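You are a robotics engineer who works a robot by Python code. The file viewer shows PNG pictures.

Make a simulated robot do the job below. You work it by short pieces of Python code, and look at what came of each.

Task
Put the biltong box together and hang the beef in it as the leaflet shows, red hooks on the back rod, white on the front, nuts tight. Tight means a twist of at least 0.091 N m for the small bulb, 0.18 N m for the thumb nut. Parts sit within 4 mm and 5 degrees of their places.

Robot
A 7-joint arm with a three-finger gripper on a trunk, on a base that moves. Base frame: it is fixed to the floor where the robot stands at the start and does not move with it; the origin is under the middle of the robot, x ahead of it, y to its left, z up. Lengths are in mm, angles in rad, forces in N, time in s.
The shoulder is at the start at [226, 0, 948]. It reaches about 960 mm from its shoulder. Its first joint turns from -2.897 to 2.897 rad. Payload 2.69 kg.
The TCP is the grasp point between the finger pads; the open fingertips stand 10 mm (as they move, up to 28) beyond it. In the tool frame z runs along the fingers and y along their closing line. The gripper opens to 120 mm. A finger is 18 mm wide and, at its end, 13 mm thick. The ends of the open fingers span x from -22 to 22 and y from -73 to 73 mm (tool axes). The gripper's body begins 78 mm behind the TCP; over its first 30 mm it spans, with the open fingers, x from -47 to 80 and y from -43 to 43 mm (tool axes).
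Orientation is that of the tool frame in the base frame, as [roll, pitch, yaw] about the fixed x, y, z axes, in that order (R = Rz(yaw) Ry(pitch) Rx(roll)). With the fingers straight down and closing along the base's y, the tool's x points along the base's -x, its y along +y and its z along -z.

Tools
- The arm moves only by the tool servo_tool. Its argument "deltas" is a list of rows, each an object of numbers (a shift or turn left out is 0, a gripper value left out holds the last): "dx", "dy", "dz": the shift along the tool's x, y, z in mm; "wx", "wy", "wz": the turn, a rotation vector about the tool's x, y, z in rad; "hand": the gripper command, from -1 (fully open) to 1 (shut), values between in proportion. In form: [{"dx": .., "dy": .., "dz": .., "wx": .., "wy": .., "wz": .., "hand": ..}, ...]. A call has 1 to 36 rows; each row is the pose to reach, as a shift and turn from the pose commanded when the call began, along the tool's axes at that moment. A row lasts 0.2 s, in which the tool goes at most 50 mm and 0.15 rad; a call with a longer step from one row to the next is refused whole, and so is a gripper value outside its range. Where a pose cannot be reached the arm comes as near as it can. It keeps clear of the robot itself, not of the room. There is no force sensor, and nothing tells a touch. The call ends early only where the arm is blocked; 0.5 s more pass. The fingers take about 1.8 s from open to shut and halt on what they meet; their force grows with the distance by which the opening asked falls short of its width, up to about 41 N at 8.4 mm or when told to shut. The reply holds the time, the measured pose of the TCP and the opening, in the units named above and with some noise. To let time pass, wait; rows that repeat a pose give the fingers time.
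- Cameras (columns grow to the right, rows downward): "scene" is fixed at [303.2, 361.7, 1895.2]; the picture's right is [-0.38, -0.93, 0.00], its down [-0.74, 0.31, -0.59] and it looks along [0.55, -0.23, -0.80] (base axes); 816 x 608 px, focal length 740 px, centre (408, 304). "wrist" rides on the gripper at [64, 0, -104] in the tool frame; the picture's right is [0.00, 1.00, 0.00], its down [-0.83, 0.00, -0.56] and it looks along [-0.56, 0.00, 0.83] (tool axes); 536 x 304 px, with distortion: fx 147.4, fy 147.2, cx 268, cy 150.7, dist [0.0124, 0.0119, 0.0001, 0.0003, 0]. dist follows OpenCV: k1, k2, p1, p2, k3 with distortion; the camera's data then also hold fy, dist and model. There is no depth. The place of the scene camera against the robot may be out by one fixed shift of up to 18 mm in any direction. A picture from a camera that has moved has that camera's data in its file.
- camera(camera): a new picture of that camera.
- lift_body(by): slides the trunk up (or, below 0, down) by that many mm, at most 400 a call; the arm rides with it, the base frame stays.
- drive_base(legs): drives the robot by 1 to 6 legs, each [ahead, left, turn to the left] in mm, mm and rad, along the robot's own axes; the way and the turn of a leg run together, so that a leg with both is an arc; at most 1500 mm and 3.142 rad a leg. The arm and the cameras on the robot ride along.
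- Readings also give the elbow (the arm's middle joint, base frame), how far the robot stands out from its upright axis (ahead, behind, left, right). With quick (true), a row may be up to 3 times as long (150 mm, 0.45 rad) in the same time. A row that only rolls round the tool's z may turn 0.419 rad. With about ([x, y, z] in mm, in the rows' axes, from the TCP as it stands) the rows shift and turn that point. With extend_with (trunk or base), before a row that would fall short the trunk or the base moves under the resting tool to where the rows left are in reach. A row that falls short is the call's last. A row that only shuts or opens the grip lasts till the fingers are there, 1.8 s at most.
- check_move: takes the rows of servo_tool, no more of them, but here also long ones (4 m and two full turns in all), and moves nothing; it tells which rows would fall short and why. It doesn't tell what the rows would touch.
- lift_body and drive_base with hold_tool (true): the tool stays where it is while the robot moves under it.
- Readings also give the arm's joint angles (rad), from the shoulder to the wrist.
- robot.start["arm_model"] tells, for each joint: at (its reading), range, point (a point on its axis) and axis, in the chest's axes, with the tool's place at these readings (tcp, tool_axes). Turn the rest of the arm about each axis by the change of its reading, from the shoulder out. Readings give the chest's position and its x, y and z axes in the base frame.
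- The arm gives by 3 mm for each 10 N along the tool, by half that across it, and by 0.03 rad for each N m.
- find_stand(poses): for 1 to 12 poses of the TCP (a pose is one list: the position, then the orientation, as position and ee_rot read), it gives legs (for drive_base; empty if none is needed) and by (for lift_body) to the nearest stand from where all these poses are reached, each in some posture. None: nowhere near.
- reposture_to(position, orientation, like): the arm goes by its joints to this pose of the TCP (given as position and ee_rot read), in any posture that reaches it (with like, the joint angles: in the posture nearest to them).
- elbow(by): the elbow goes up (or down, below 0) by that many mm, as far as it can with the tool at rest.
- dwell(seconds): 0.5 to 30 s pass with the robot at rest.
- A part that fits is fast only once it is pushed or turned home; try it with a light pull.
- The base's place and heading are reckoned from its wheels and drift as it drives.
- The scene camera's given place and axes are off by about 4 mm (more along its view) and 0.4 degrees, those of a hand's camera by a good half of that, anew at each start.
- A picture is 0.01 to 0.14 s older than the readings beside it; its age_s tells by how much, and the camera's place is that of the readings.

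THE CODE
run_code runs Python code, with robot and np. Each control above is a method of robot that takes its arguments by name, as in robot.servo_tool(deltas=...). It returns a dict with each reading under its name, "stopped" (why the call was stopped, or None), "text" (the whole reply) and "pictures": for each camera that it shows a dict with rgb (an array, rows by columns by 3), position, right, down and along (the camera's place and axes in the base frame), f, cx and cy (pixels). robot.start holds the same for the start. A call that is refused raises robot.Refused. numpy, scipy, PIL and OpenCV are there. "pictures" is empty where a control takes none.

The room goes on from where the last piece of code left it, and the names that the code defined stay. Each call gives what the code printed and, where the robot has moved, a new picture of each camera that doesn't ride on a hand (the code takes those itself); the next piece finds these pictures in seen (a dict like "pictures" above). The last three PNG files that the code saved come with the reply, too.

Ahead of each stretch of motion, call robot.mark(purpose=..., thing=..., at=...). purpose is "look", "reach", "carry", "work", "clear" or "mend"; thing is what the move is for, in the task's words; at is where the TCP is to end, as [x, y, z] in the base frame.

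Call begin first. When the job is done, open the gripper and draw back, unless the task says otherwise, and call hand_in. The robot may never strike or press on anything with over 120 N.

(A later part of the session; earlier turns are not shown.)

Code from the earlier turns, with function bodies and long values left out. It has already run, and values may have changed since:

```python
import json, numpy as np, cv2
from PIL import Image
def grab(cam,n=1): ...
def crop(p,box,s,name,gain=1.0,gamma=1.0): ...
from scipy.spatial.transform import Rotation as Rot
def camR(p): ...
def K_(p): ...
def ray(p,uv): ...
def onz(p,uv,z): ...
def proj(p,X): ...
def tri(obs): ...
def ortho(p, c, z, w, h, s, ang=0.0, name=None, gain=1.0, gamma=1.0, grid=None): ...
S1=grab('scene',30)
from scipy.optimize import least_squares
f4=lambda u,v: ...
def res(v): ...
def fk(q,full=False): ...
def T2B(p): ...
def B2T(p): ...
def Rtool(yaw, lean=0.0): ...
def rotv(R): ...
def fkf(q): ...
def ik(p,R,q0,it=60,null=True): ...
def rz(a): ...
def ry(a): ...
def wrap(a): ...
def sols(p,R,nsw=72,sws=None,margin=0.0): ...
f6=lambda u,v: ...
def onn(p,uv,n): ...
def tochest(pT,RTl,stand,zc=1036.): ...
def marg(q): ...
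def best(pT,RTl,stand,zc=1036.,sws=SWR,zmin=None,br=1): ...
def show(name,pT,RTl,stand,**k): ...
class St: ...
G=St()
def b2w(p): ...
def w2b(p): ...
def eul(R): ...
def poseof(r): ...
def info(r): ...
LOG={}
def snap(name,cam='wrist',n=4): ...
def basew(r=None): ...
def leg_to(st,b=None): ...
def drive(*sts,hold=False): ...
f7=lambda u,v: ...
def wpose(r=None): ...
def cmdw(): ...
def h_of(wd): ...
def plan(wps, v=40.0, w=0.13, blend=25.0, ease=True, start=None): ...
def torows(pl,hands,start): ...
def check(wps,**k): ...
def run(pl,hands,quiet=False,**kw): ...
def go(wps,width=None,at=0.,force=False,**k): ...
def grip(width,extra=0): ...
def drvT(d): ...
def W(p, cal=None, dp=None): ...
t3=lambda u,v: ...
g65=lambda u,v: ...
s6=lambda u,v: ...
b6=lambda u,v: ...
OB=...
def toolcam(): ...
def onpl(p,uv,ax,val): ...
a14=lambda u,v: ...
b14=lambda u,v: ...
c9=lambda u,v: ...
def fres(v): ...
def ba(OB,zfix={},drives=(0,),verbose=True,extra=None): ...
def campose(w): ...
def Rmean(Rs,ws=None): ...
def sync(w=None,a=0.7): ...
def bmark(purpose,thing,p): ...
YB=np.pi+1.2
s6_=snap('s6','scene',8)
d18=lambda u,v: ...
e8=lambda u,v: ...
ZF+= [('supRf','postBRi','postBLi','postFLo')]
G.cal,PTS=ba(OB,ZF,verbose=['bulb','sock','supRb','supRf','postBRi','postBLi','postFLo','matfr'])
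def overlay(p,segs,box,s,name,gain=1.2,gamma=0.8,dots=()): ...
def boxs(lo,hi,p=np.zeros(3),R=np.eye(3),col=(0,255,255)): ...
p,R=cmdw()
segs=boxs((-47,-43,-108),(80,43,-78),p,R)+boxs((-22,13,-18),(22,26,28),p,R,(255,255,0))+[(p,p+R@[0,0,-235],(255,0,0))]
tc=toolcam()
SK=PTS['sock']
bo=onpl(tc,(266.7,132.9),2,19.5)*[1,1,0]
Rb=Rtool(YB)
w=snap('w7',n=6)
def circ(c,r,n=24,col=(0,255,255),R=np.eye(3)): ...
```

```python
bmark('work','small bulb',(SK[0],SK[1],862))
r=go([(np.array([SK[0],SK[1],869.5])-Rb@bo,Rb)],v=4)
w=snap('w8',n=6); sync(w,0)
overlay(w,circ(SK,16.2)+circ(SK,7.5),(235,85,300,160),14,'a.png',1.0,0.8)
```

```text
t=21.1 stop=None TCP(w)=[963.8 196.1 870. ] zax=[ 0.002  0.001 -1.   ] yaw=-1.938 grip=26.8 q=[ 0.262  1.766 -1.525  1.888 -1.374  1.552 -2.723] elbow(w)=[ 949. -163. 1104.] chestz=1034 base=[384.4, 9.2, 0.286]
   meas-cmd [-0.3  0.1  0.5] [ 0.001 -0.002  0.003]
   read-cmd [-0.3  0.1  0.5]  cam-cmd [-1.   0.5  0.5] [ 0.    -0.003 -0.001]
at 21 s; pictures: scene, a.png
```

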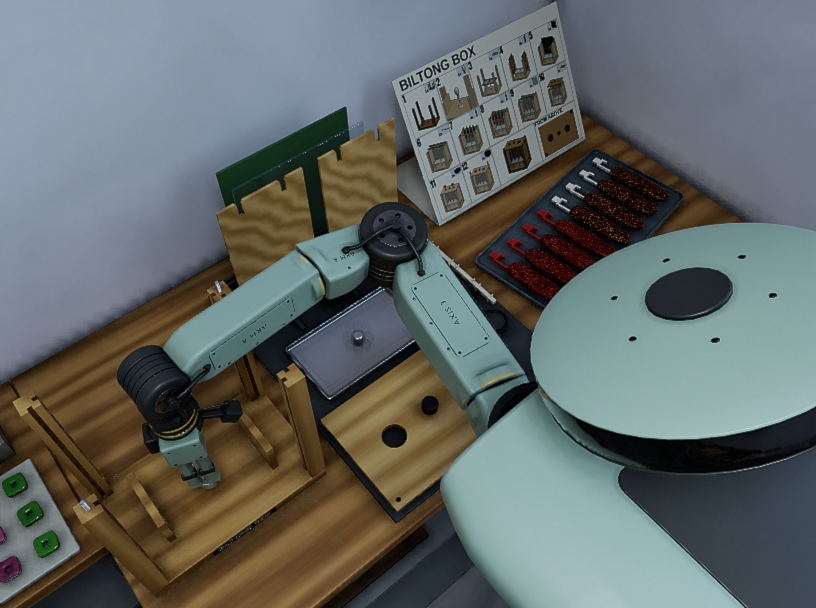

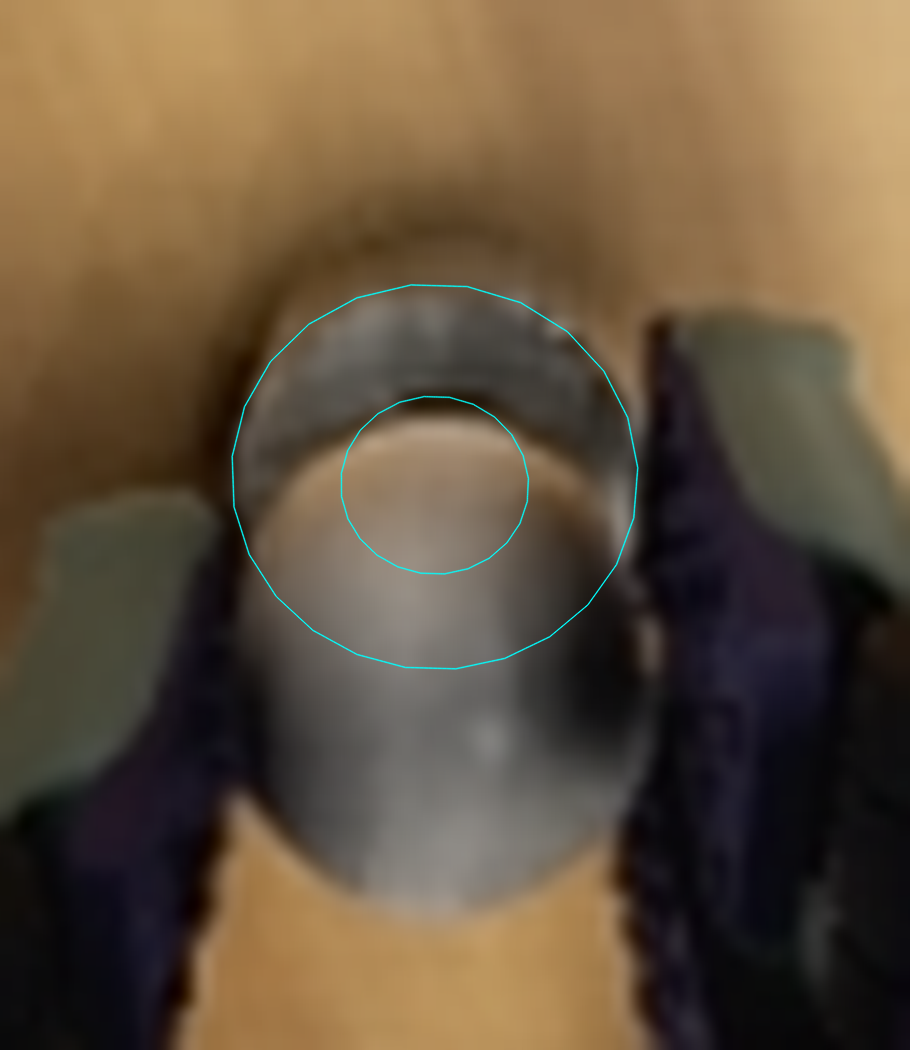

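```python
def prof(w,u0,u1,v0,v1):
    return w['rgb'][v0:v1,u0:u1].mean((1,2)).round(0)
r=go([(np.array([SK[0],SK[1],864.5])-Rb@bo,Rb)],v=3)
w=snap('w9',n=6); sync(w,0)
overlay(w,circ(SK,16.2)+circ(SK,7.5),(235,85,300,160),14,'a.png',1.0,0.8)
for k in ('w7','w8','w9'): print(prof(LOG[k],265,269,144,156))
```

```text
t=22.0 stop=None TCP(w)=[964.6 195.3 868.7] zax=[-0.003  0.    -1.   ] yaw=-1.941 grip=26.2 q=[ 0.262  1.763 -1.527  1.887 -1.372  1.552 -2.724] elbow(w)=[ 945. -165. 1103.] chestz=1034 base=[384.4, 9.2, 0.286]
   meas-cmd [ 0.5 -0.7  4.2] [0.    0.003 0.   ]
   read-cmd [ 0.5 -0.7  4.2]  cam-cmd [-0.3 -0.6  2.7] [-0.001  0.002 -0.002]
[119. 122. 122. 122. 123. 132. 135. 135. 132. 129. 129. 129.]
[114. 117. 117. 117. 119. 125. 128. 127. 124. 121. 124. 125.]
[113. 118. 122. 124. 123. 122. 122. 129. 133. 128. 130. 129.]
at 22 s; pictures: scene, a.png
```

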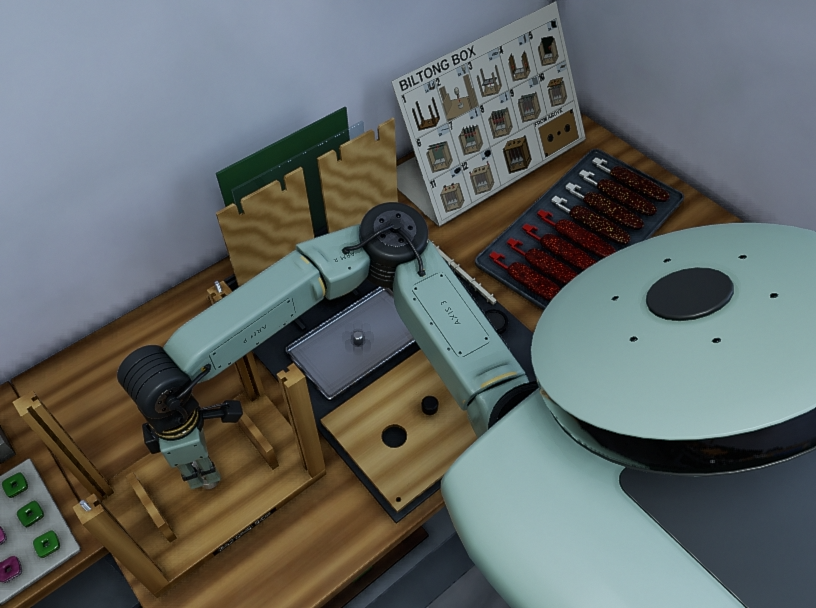

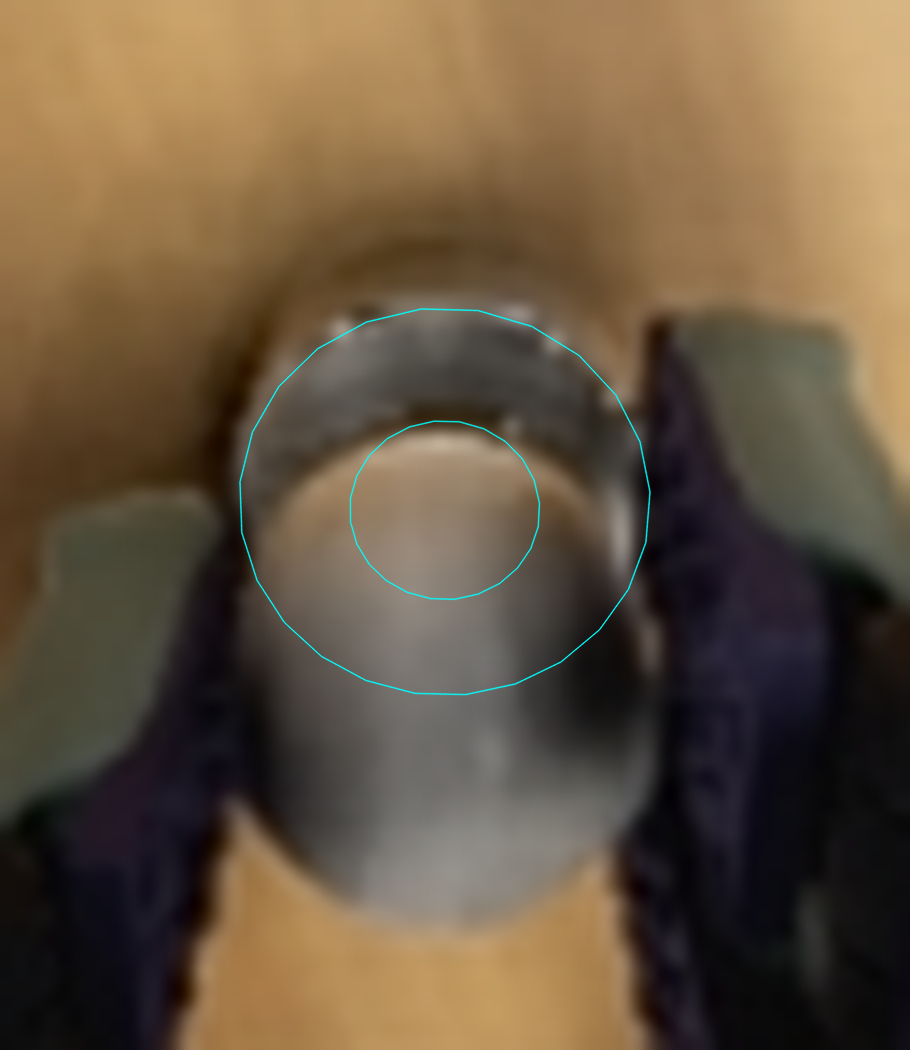

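```python
def roll(ang,dz=0.,step=0.4,shift=(0,0,0),hand=None):
    p,R=cmdw(); n=int(np.ceil(abs(ang)/step))+1
    wts=np.ones(n); wts[0]=wts[-1]=0.5; s=np.cumsum(wts)/wts.sum()
    pl=[(p+f*(R[:,2]*dz+np.array(shift,float)),R@rz(f*ang),f) for f in s]
    rows=torows(pl,[hand]*n,(p,R))
    for row,f in zip(rows,s): row.update(wx=0.,wy=0.,wz=float(f*ang))
    r=robot.servo_tool(deltas=rows); G.last=r; G.cmd=(w2b(pl[-1][0]),G.Rw.T@pl[-1][1]); info(r)
    if hand is not None: G.hand=hand
    if r['stopped'] or 'short' in r['text']: print('!!',r['text'])
    pm,Rm=poseof(r); print('   meas-cmd',(G.Rw@(pm-G.cmd[0])).round(1),(G.Rw@Rot.from_matrix(Rm@G.cmd[1].T).as_rotvec()).round(3))
    return r
p,R=cmdw()
r=roll(5.6,dz=1.0,shift=(SK[0]-p[0]+0.3,SK[1]-p[1],0))
w=snap('w10',n=6); sync(w,0)
overlay(w,circ(SK,16.2)+circ(SK,7.5),(235,85,300,160),14,'a.png',1.0,0.8)
```

```text
t=25.4 stop=None TCP(w)=[964.3 195.3 864. ] zax=[-0.005 -0.008 -1.   ] yaw=-1.258 grip=25.8 q=[ 0.257  1.937 -1.663  1.887 -1.243  1.382  2.831] elbow(w)=[ 932. -160. 1158.] chestz=1032 base=[384.5, 9.1, 0.286]
   meas-cmd [ 0.4 -0.4  0.5] [-0.008  0.005 -0.   ]
   read-cmd [ 0.4 -0.4  0.5]  cam-cmd [-0.9 -1.5  0.1] [-0.007  0.004 -0.001]
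at 25 s; pictures: scene, a.png
```

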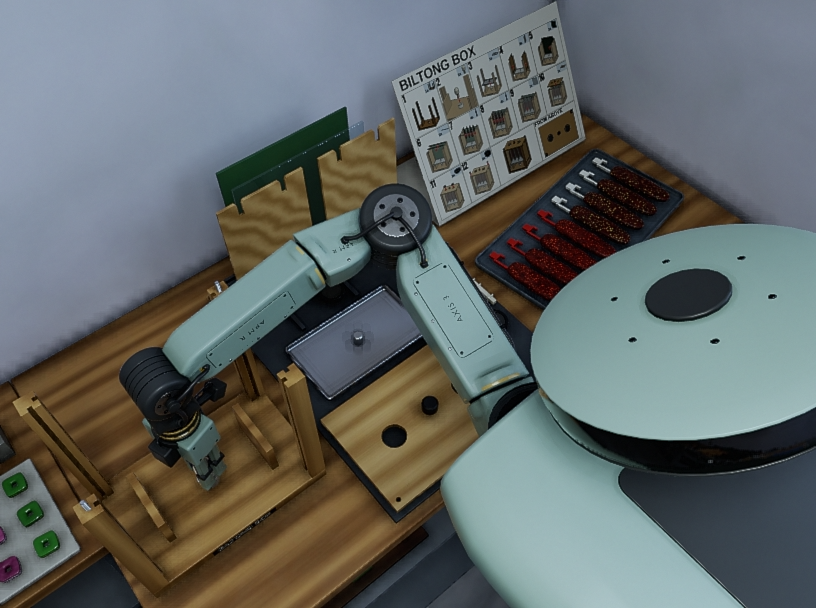

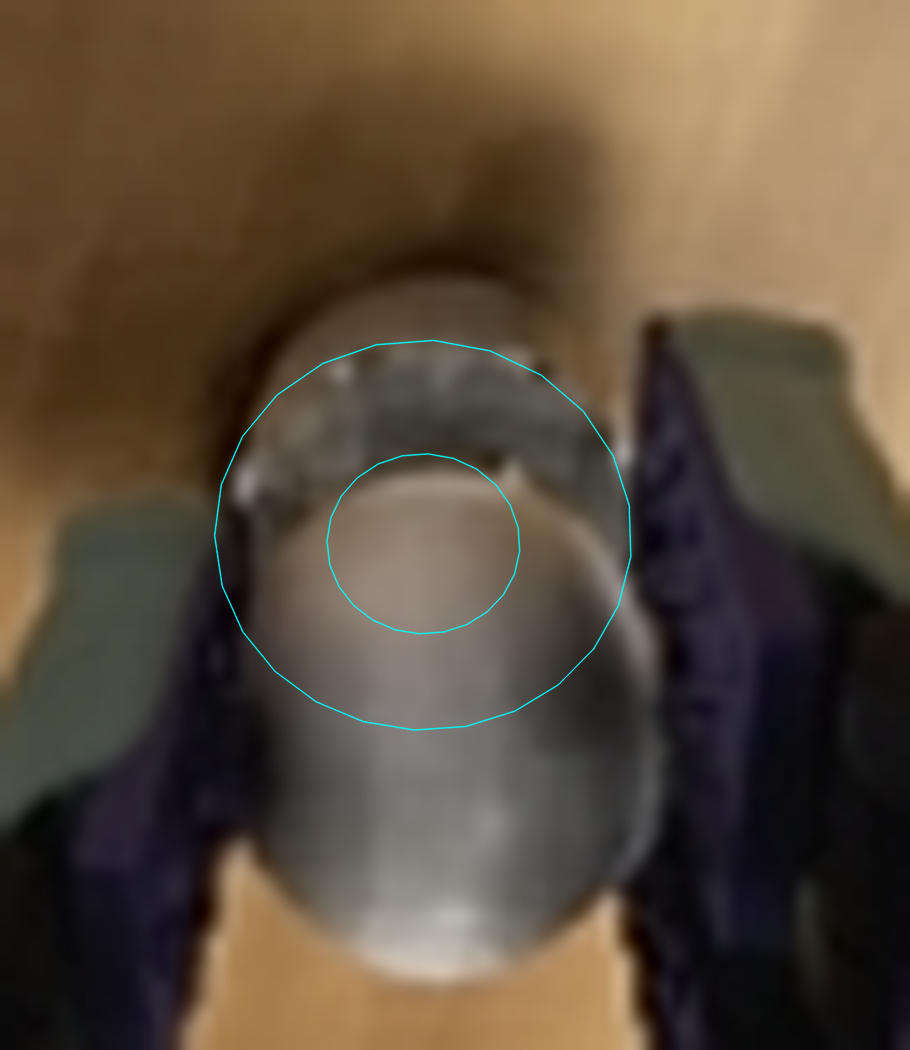

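```python
s10=snap('s10','scene',10)
crop(s10,(180,445,240,505),20,'a.png',1.6,0.8)
ims=[overlay(LOG[k],[],(240,95,295,165),9,None,1.3,0.8) for k in ('w8','w9','w10')]
Image.fromarray(np.hstack(ims)).save('b.png')
```

```text
at 25 s; pictures: a.png, b.png
```

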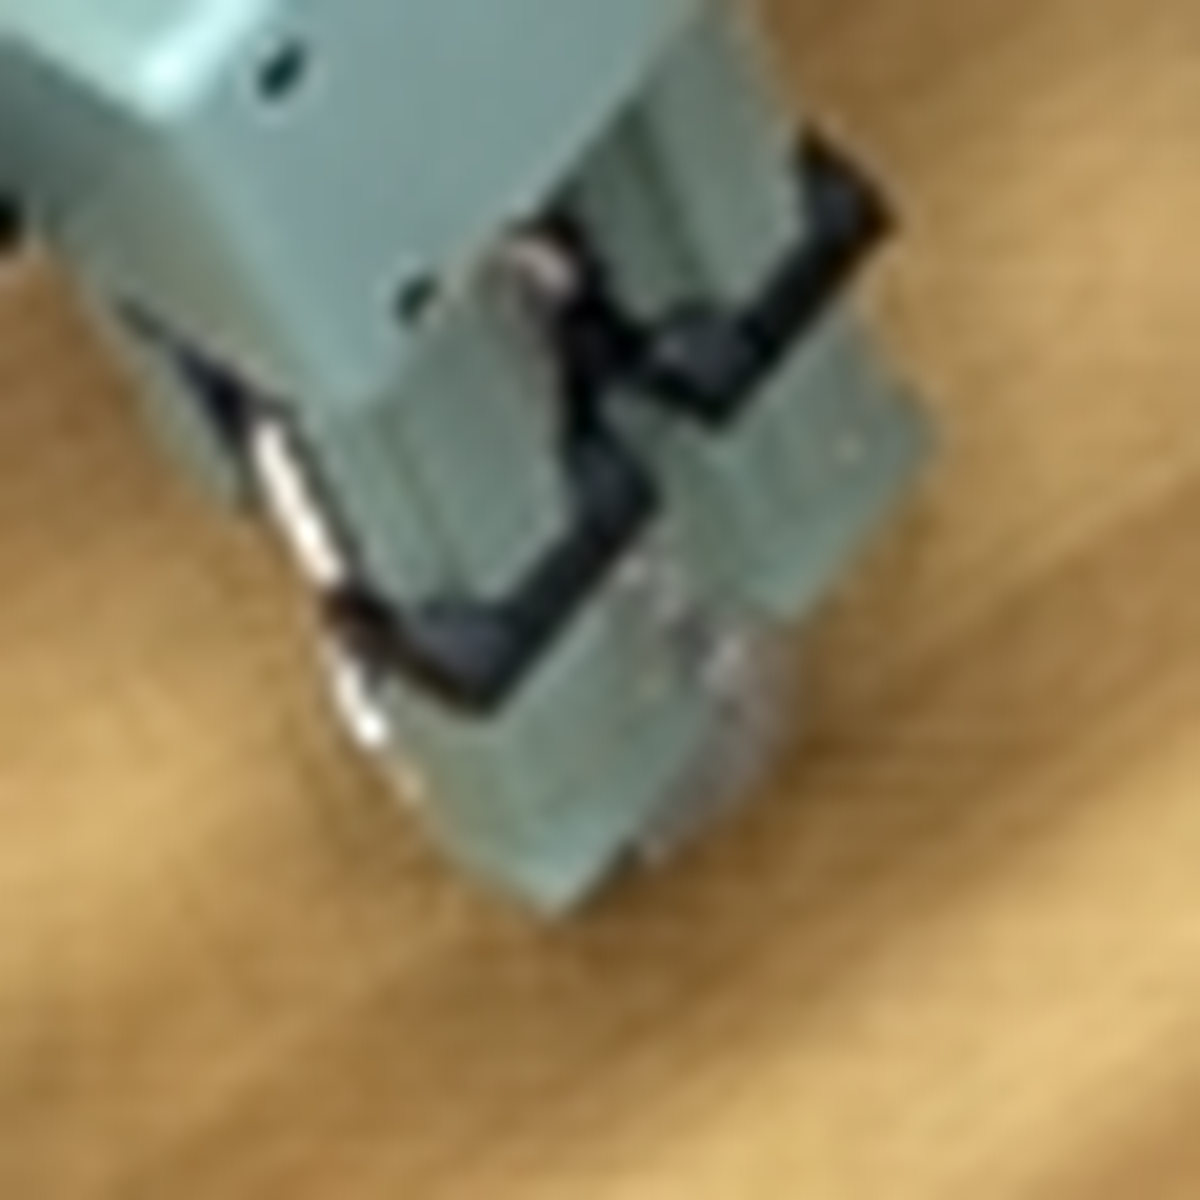

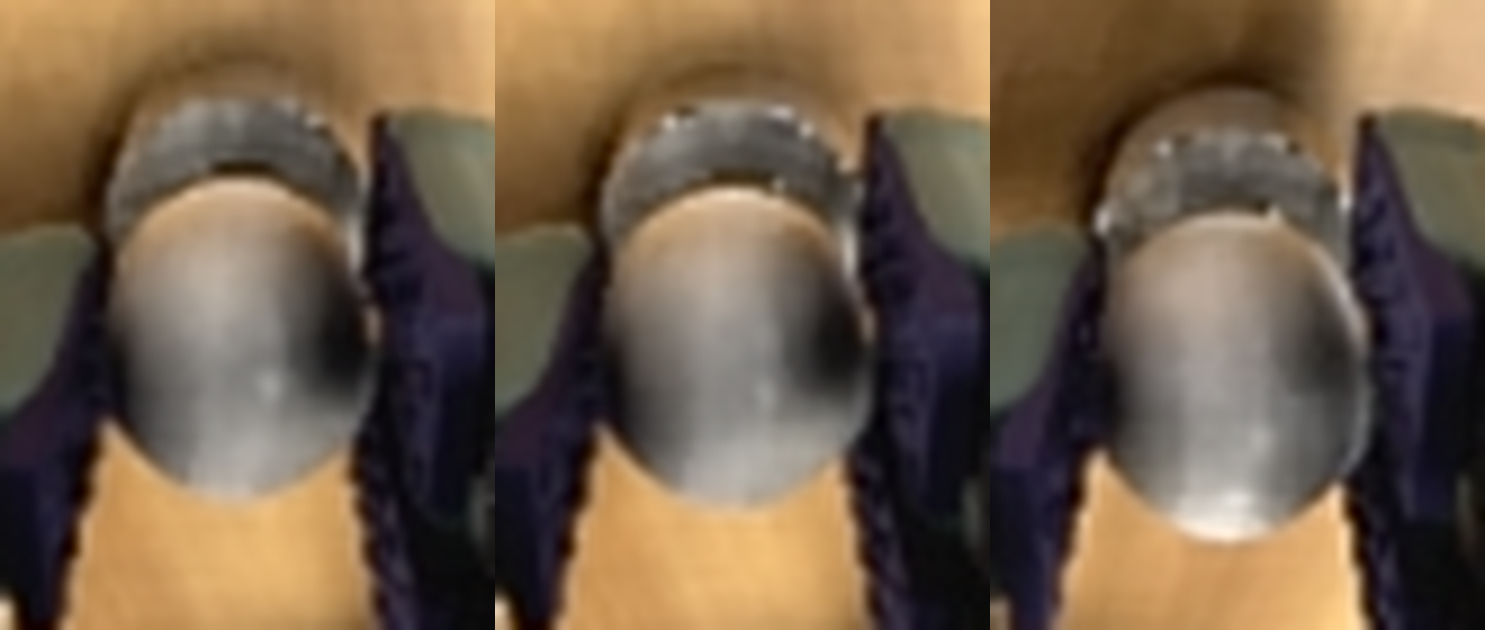

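```python
r=grip(38)
w=snap('w11',n=8); sync(w,0.5)
ims=[overlay(LOG[k],[],(240,95,295,165),12,None,1.3,0.8) for k in ('w10','w11')]
Image.fromarray(np.hstack(ims)).save('b.png')
```

```text
t=26.0 stop=None TCP(w)=[964.8 195.4 862.6] zax=[ 0.001  0.001 -1.   ] yaw=-1.258 grip=37.7 q=[ 0.258  1.937 -1.663  1.89  -1.246  1.375  2.834] elbow(w)=[ 932. -159. 1156.] chestz=1032 base=[384.5, 9.2, 0.286]
   read-cmd [ 1.  -0.3 -0.9]  cam-cmd [0.3 0.4 0.2] [-0.001 -0.002 -0.003]
at 26 s; pictures: scene, b.png
```

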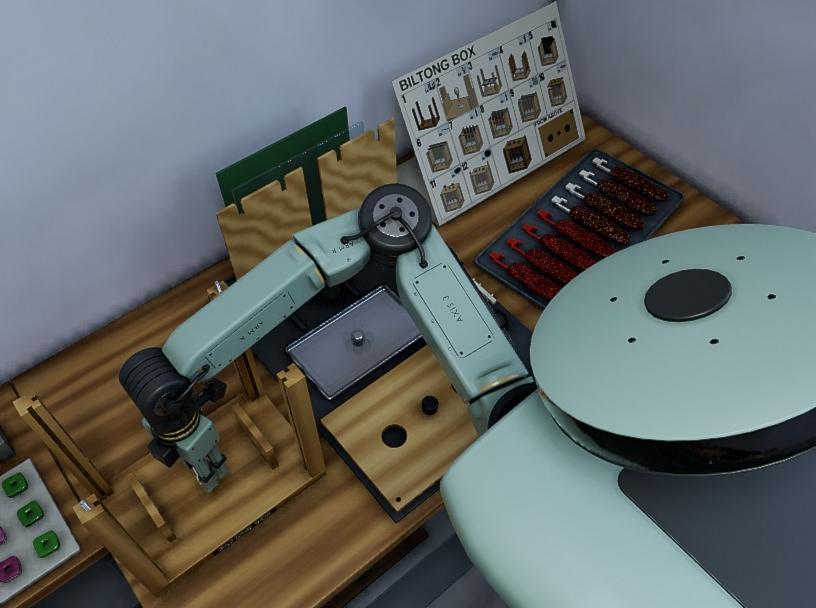

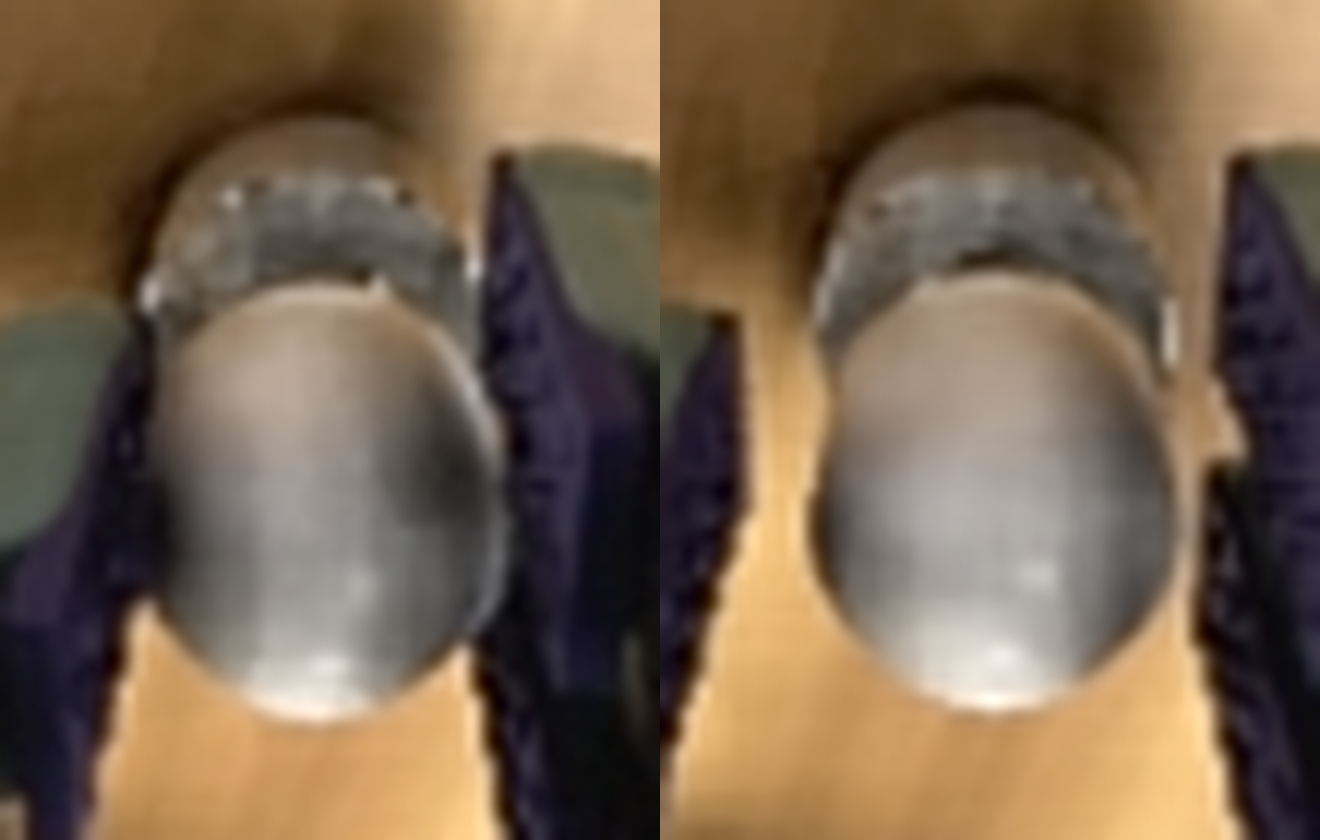

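```python
r=roll(-5.6)
w=snap('w12',n=8); sync(w,0.5)
ims=[overlay(LOG[k],[],(240,95,295,165),12,None,1.3,0.8) for k in ('w11','w12')]
Image.fromarray(np.hstack(ims)).save('b.png')
```

```text
t=29.5 stop=None TCP(w)=[964.5 194.6 863.5] zax=[-0.003 -0.002 -1.   ] yaw=-1.940 grip=37.7 q=[ 0.251  1.618 -1.422  1.888 -1.477  1.698 -2.702] elbow(w)=[ 954. -164. 1049.] chestz=1029 base=[384.5, 9.2, 0.286]
   meas-cmd [ 0.3 -1.1  0.2] [-0.002  0.003  0.002]
   read-cmd [ 0.3 -1.1  0.2]  cam-cmd [ 0.5 -0.3  0.2] [-0.002  0.005 -0.003]
at 30 s; pictures: scene, b.png
```

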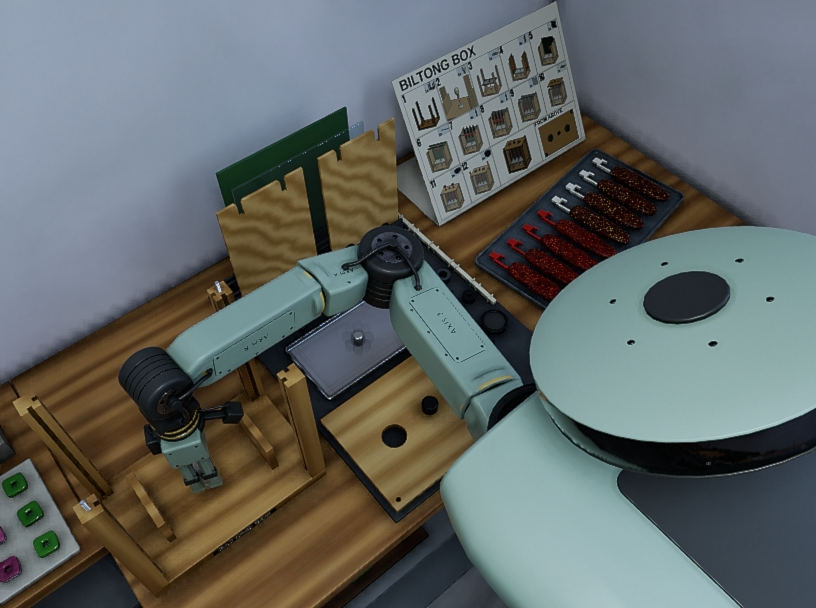

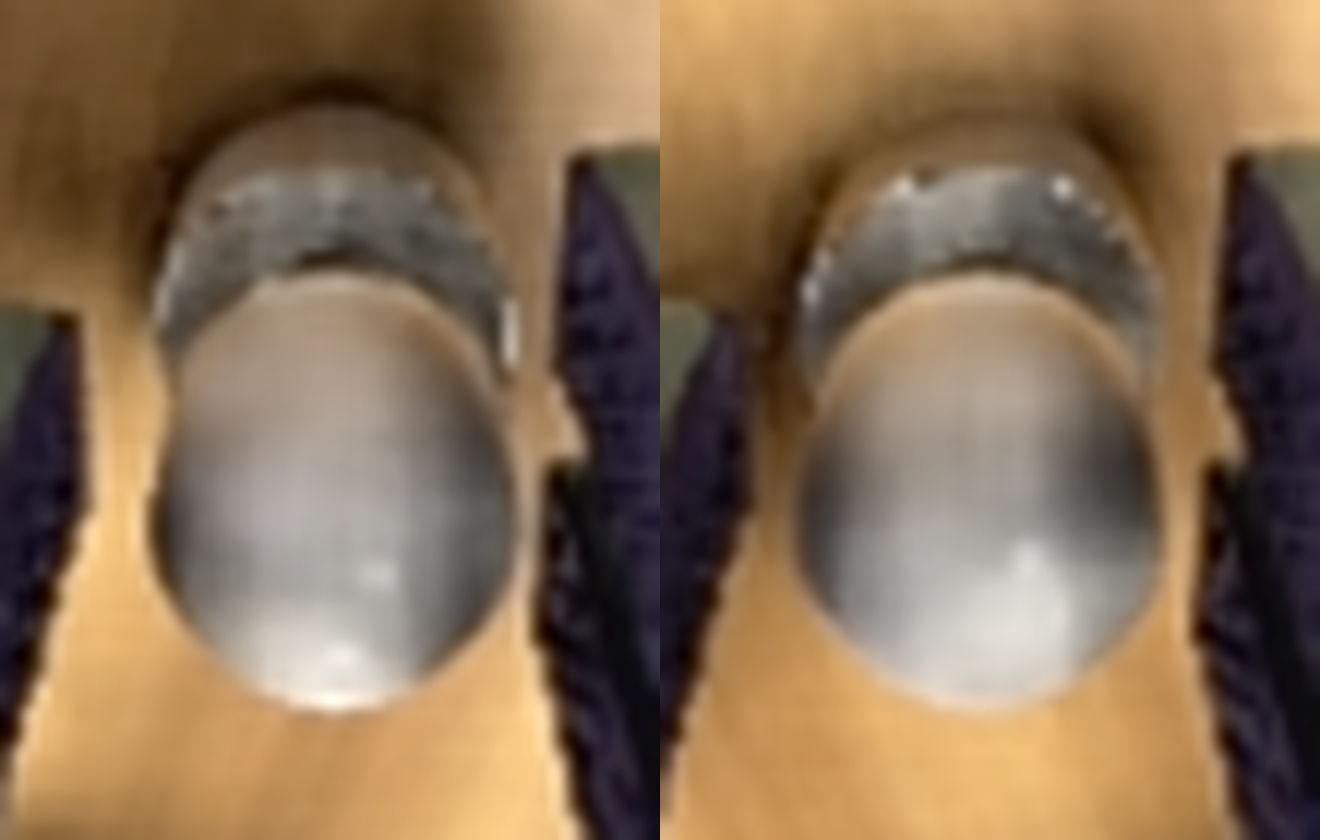

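```python
def bulbedges(w):
    a=w['rgb'][:,264:270].mean(1); sat=(a[:,0]-a[:,2])/(a.sum(1)/3)
    def cross(v0,v1):
        s=sat[v0:v1]; g=np.abs(np.diff(s)); i=g.argmax(); j=slice(max(i-1,0),i+2)
        return v0+1+(np.arange(len(g))[j]*g[j]).sum()/g[j].sum()
    return round(cross(103,113),2),round(cross(146,160),2)
for k in ('w8','w9','w10','w11','w12'): print(k,bulbedges(LOG[k]),b2w(campose(LOG[k])[0])[2].round(1))
r=grip(23)
r=roll(5.55,dz=2.5)
w=snap('w13',n=8); sync(w,0); print(bulbedges(w))
ims=[overlay(LOG[k],[],(240,95,295,165),12,None,1.3,0.8) for k in ('w11','w13')]
Image.fromarray(np.hstack(ims)).save('b.png')
```

```text
w8 (np.float64(106.05), np.float64(150.88)) 870.0
w9 (np.float64(105.98), np.float64(151.11)) 867.2
w10 (np.float64(104.61), np.float64(155.13)) 863.6
w11 (np.float64(104.02), np.float64(154.25)) 863.7
w12 (np.float64(108.97), np.float64(154.12)) 863.5
t=30.1 stop=None TCP(w)=[964.4 194.7 863.6] zax=[-0.004 -0.001 -1.   ] yaw=-1.942 grip=26.0 q=[ 0.25   1.618 -1.422  1.888 -1.475  1.698 -2.702] elbow(w)=[ 954. -164. 1049.] chestz=1029 base=[384.4, 9.2, 0.286]
t=33.5 stop=None TCP(w)=[963.8 195.  861.9] zax=[-0.006 -0.001 -1.   ] yaw=-1.212 grip=26.0 q=[ 0.258  1.902 -1.646  1.888 -1.269  1.403  2.796] elbow(w)=[ 936. -161. 1147.] chestz=1032 base=[384.5, 9.1, 0.286]
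   meas-cmd [-0.6 -0.3  1. ] [-0.     0.004 -0.003]
   read-cmd [-0.6 -0.3  1. ]  cam-cmd [-1.3 -0.4 -1.1] [-0.002  0.004 -0.005]
(np.float64(104.76), np.float64(154.81))
at 33 s; pictures: scene, b.png
```

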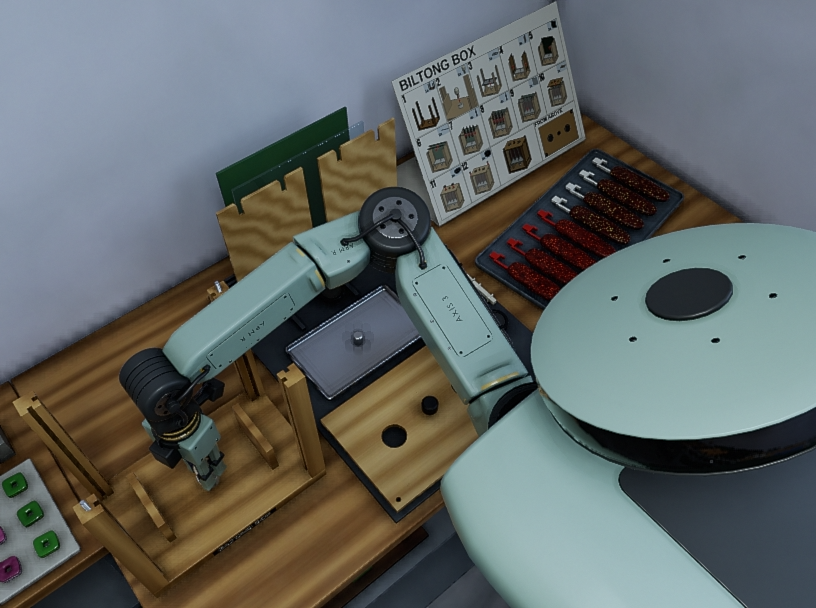

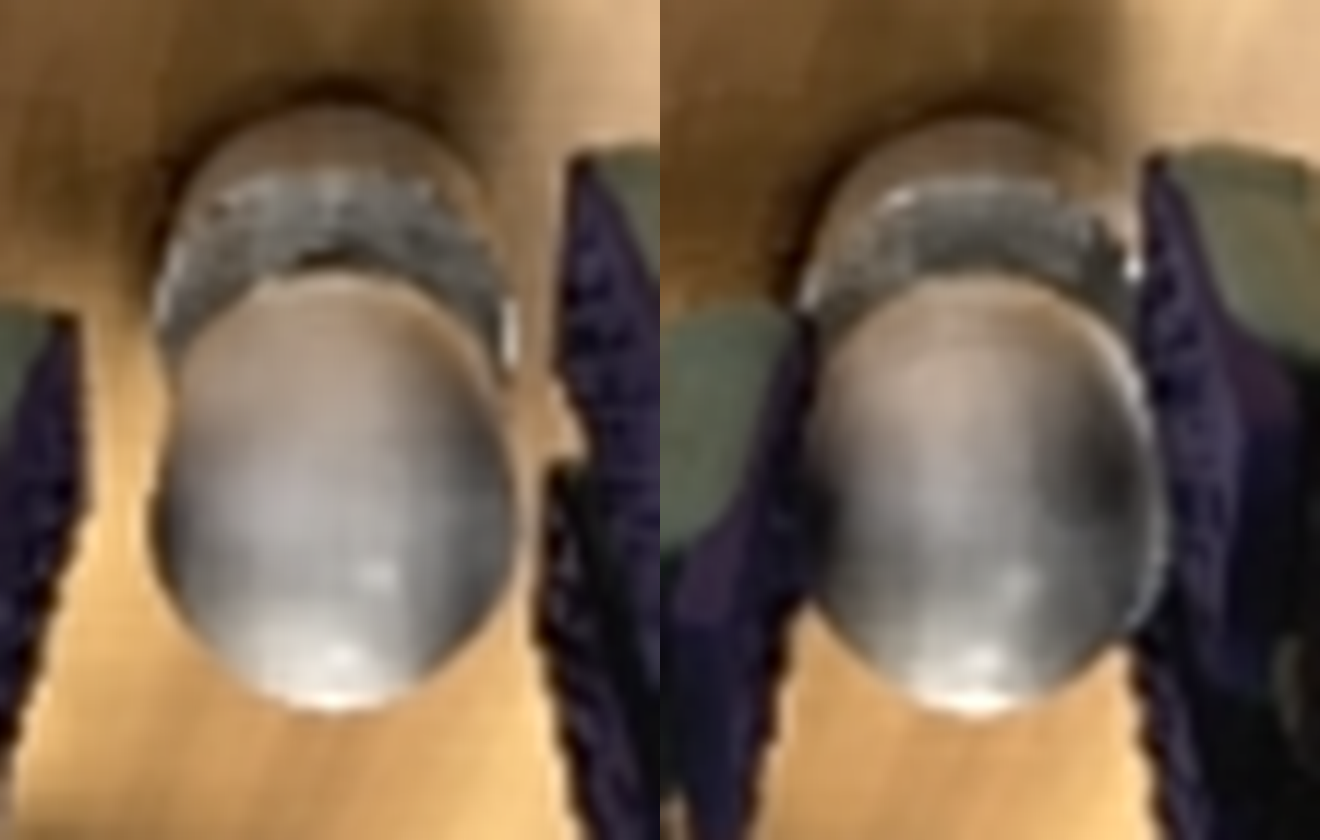

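```python
r=grip(38)
w=snap('w14',n=8); sync(w,0.3); print(bulbedges(w))
r=roll(-5.55)
w=snap('w15',n=8); sync(w,0.3); print(bulbedges(w))
r=grip(23)
r=roll(5.55,dz=2.0)
w=snap('w16',n=8); sync(w,0); print(bulbedges(w))
ims=[overlay(LOG[k],[],(240,95,295,165),9,None,1.3,0.8) for k in ('w14','w15','w16')]
Image.fromarray(np.hstack(ims)).save('b.png')
```

```text
t=34.0 stop=None TCP(w)=[963.7 195.7 861.8] zax=[-0.005 -0.003 -1.   ] yaw=-1.216 grip=38.1 q=[ 0.257  1.904 -1.648  1.887 -1.269  1.403  2.798] elbow(w)=[ 936. -161. 1150.] chestz=1032 base=[384.5, 9.2, 0.286]
   read-cmd [-0.6  0.3  0.9]  cam-cmd [-0.3 -0.2  0.4] [-0.004  0.004 -0.008]
(np.float64(104.2), np.float64(154.1))
t=37.6 stop=None TCP(w)=[964.9 194.5 860.3] zax=[ 0.    -0.001 -1.   ] yaw=-1.937 grip=38.1 q=[ 0.251  1.616 -1.438  1.89  -1.484  1.684 -2.705] elbow(w)=[ 953. -164. 1053.] chestz=1033 base=[384.4, 9.2, 0.286]
   meas-cmd [ 0.7 -0.9 -0.8] [ 0.001 -0.003  0.007]
   read-cmd [ 0.7 -0.9 -0.8]  cam-cmd [ 0.5 -1.   0.4] [ 0.001 -0.003  0.003]
(np.float64(108.96), np.float64(154.0))
t=38.1 stop=None TCP(w)=[964.  195.7 860.5] zax=[-0.001 -0.002 -1.   ] yaw=-1.945 grip=26.2 q=[ 0.251  1.616 -1.438  1.892 -1.484  1.684 -2.7  ] elbow(w)=[ 953. -164. 1053.] chestz=1033 base=[384.4, 9.2, 0.286]
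t=41.5 stop=None TCP(w)=[963.2 195.1 859. ] zax=[-0.007 -0.004 -1.   ] yaw=-1.215 grip=26.2 q=[ 0.258  1.892 -1.646  1.89  -1.279  1.407  2.803] elbow(w)=[ 939. -160. 1146.] chestz=1032 base=[384.5, 9.1, 0.286]
   meas-cmd [-1.2  0.  -0.1] [-0.002  0.005 -0.006]
   read-cmd [-1.2  0.  -0.1]  cam-cmd [-0.  -0.5 -0.7] [-0.002  0.005 -0.008]
(np.float64(105.02), np.float64(154.95))
at 42 s; pictures: scene, b.png
```

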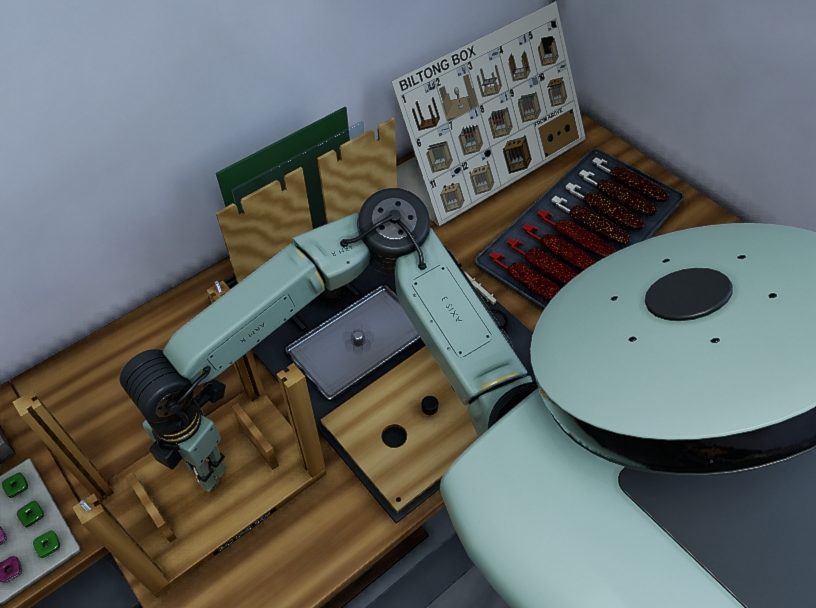

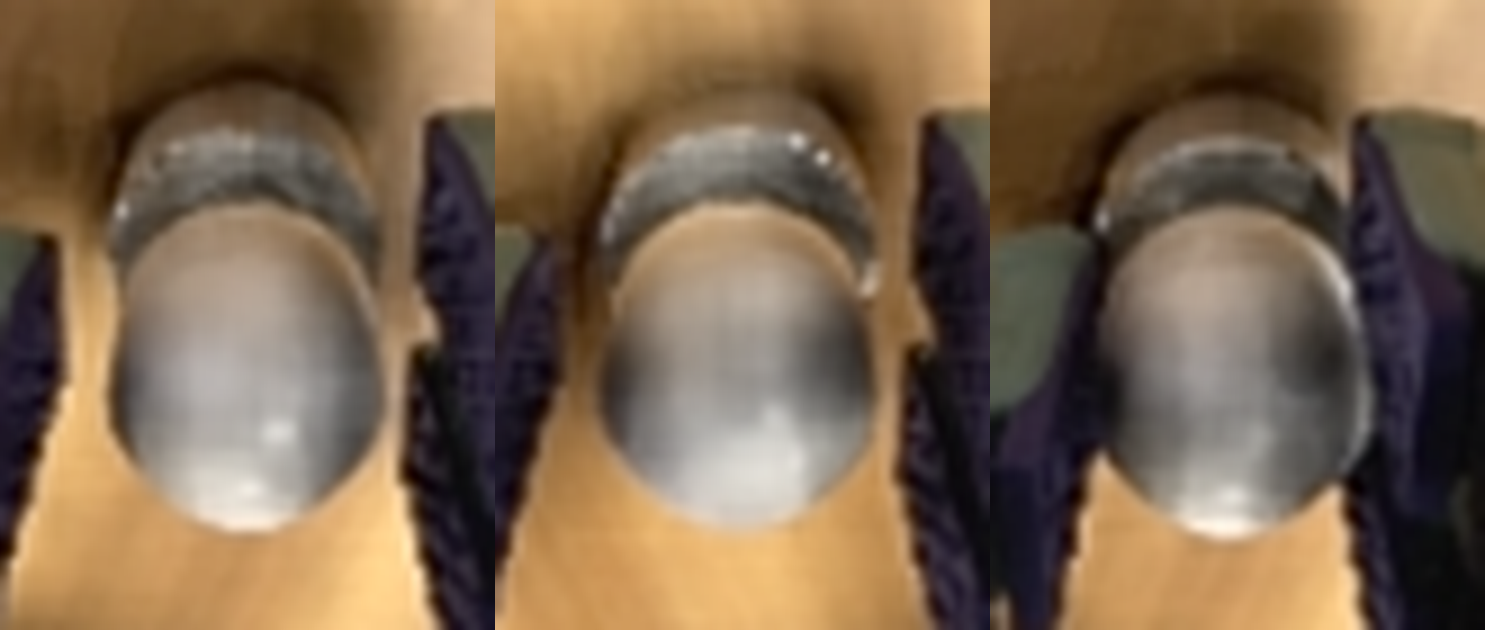

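```python
r=grip(38)
w=snap('w17',n=8); sync(w,0.0); print(bulbedges(w))
r=roll(-5.55)
w=snap('w18',n=8); sync(w,0.0); print(bulbedges(w))
r=grip(23)
r=roll(5.55,dz=1.5)
w=snap('w19',n=8); sync(w,0); print(bulbedges(w))
r=grip(38)
w=snap('w20',n=8); sync(w,0.0); print(bulbedges(w))
ims=[overlay(LOG[k],[],(240,95,295,165),7,None,1.3,0.8) for k in ('w17','w18','w19','w20')]
Image.fromarray(np.hstack(ims)).save('b.png')
```

```text
t=42.5 stop=None TCP(w)=[963.1 196.3 859.6] zax=[ 0.001 -0.007 -1.   ] yaw=-1.210 grip=38.2 q=[ 0.255  1.895 -1.646  1.89  -1.283  1.41   2.8  ] elbow(w)=[ 938. -160. 1144.] chestz=1032 base=[384.5, 9.2, 0.286]
   read-cmd [-1.3  1.2  0.5]  cam-cmd [-1.3  0.8  0.3] [-0.007 -0.003 -0.002]
(np.float64(105.01), np.float64(153.79))
t=45.9 stop=None TCP(w)=[964.7 194.3 859.3] zax=[ 0.     0.002 -1.   ] yaw=-1.938 grip=38.2 q=[ 0.251  1.611 -1.431  1.892 -1.489  1.689 -2.704] elbow(w)=[ 956. -161. 1050.] chestz=1029 base=[384.4, 9.1, 0.286]
   meas-cmd [ 0.3 -0.8  0.2] [ 0.004 -0.002  0.005]
   read-cmd [ 0.3 -0.8  0.2]  cam-cmd [-0.1  0.9  0.2] [ 0.001 -0.     0.005]
(np.float64(109.83), np.float64(153.14))
t=46.7 stop=None TCP(w)=[964.4 194.5 859.1] zax=[-0.001  0.002 -1.   ] yaw=-1.940 grip=26.6 q=[ 0.251  1.611 -1.431  1.892 -1.487  1.689 -2.702] elbow(w)=[ 955. -162. 1048.] chestz=1029 base=[384.4, 9.2, 0.286]
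t=50.2 stop=None TCP(w)=[964.2 194.2 858.9] zax=[-0.003 -0.001 -1.   ] yaw=-1.211 grip=25.4 q=[ 0.26   1.89  -1.642  1.894 -1.285  1.408  2.801] elbow(w)=[ 936. -162. 1143.] chestz=1032 base=[384.4, 9.1, 0.286]
   meas-cmd [-0.2 -0.9  1.3] [ 0.     0.002 -0.002]
   read-cmd [-0.2 -0.9  1.3]  cam-cmd [-1.6 -1.3  0.2] [-0.001 -0.002 -0.004]
(np.float64(106.02), np.float64(154.95))
t=50.9 stop=None TCP(w)=[965.1 194.6 857.4] zax=[-0.    -0.001 -1.   ] yaw=-1.216 grip=38.0 q=[ 0.258  1.89  -1.642  1.892 -1.285  1.408  2.803] elbow(w)=[ 939. -164. 1143.] chestz=1032 base=[384.5, 9.2, 0.286]
   read-cmd [ 0.7 -0.5 -0.2]  cam-cmd [-1.2 -0.8  0.2] [-0.001 -0.002 -0.007]
(np.float64(105.02), np.float64(154.35))
at 51 s; pictures: scene, b.png
```

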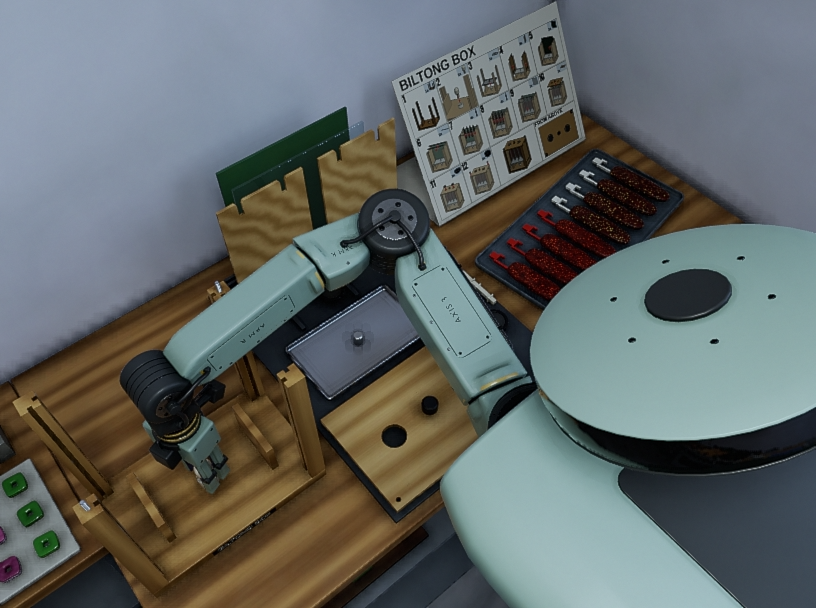

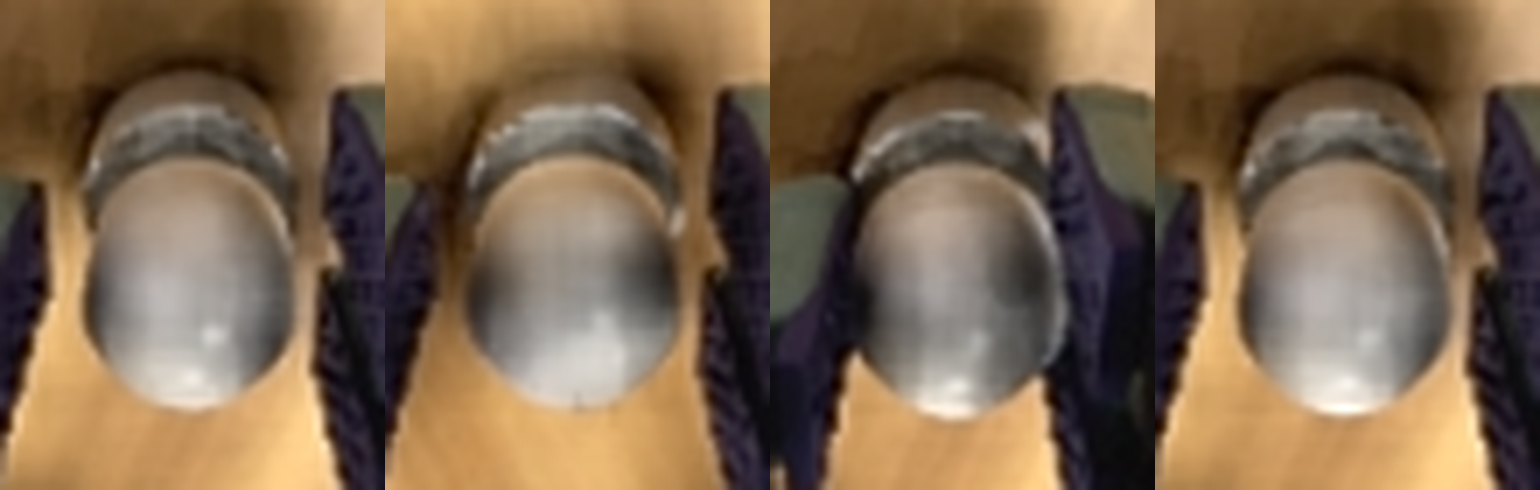

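```python
from scipy.ndimage import gaussian_filter, map_coordinates
def relpose(a,b,z=803,mask=None,v0=None):
    # small pose change of camera b against a, from the texture on the plane z
    A=W(a); ga=gaussian_filter(a['rgb'].mean(2),0.8); gb=gaussian_filter(b['rgb'].mean(2),0.8)
    hp=lambda g:(g-gaussian_filter(g,4))/(gaussian_filter(g,4)+10)
    ga,gb=hp(ga),hp(gb)
    vv,uu=np.nonzero(mask); uv=np.c_[uu,vv]+0.5
    X=onz(A,uv,z); ins=(np.abs(X[:,0]-963)<100)&(np.abs(X[:,1]-196)<150); X[~ins]=onz(A,uv[~ins],784)
    def res(v):
        q=dict(A); p0=np.array(cmdw()[0]); Rd=cv2.Rodrigues(v[3:]*1e-3)[0]
        q['position']=p0+Rd@(A['position']-p0)+v[:3]; q['right'],q['down'],q['along']=(Rd@camR(A)).T
        w_=proj(q,X)-0.5
        return np.r_[(map_coordinates(gb,[w_[:,1],w_[:,0]],order=3,mode='nearest')-ga[vv,uu])/0.01,v[:3]/2,v[3:]/8]
    s=least_squares(res,np.zeros(6),loss='soft_l1',diff_step=None,x_scale=1.,jac='3-point'); return s.x
m=np.zeros((304,536),bool); m[4:205,4:200]=1; m[4:205,345:532]=1; m[4:80,200:345]=1; m&=(np.indices(m.shape).sum(0)%2==0)
for a,b in (('w10','w11'),('w13','w14'),('w16','w17'),('w19','w20')): print(a,b,relpose(LOG[a],LOG[b],mask=m).round(2))
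crop(LOG['w20'],(0,0,536,304),2.5,'a.png')
```

```text
w10 w11 [ 0.87  1.1   0.09  5.   -4.77 -3.11]
w13 w14 [ 0.47  0.76 -0.03  0.05  0.73 -3.28]
w16 w17 [ -0.2    0.62   0.96  -7.79 -10.17   8.4 ]
w19 w20 [ 0.42  0.57 -0.    0.41 -0.22 -3.69]
at 51 s; pictures: a.png
```

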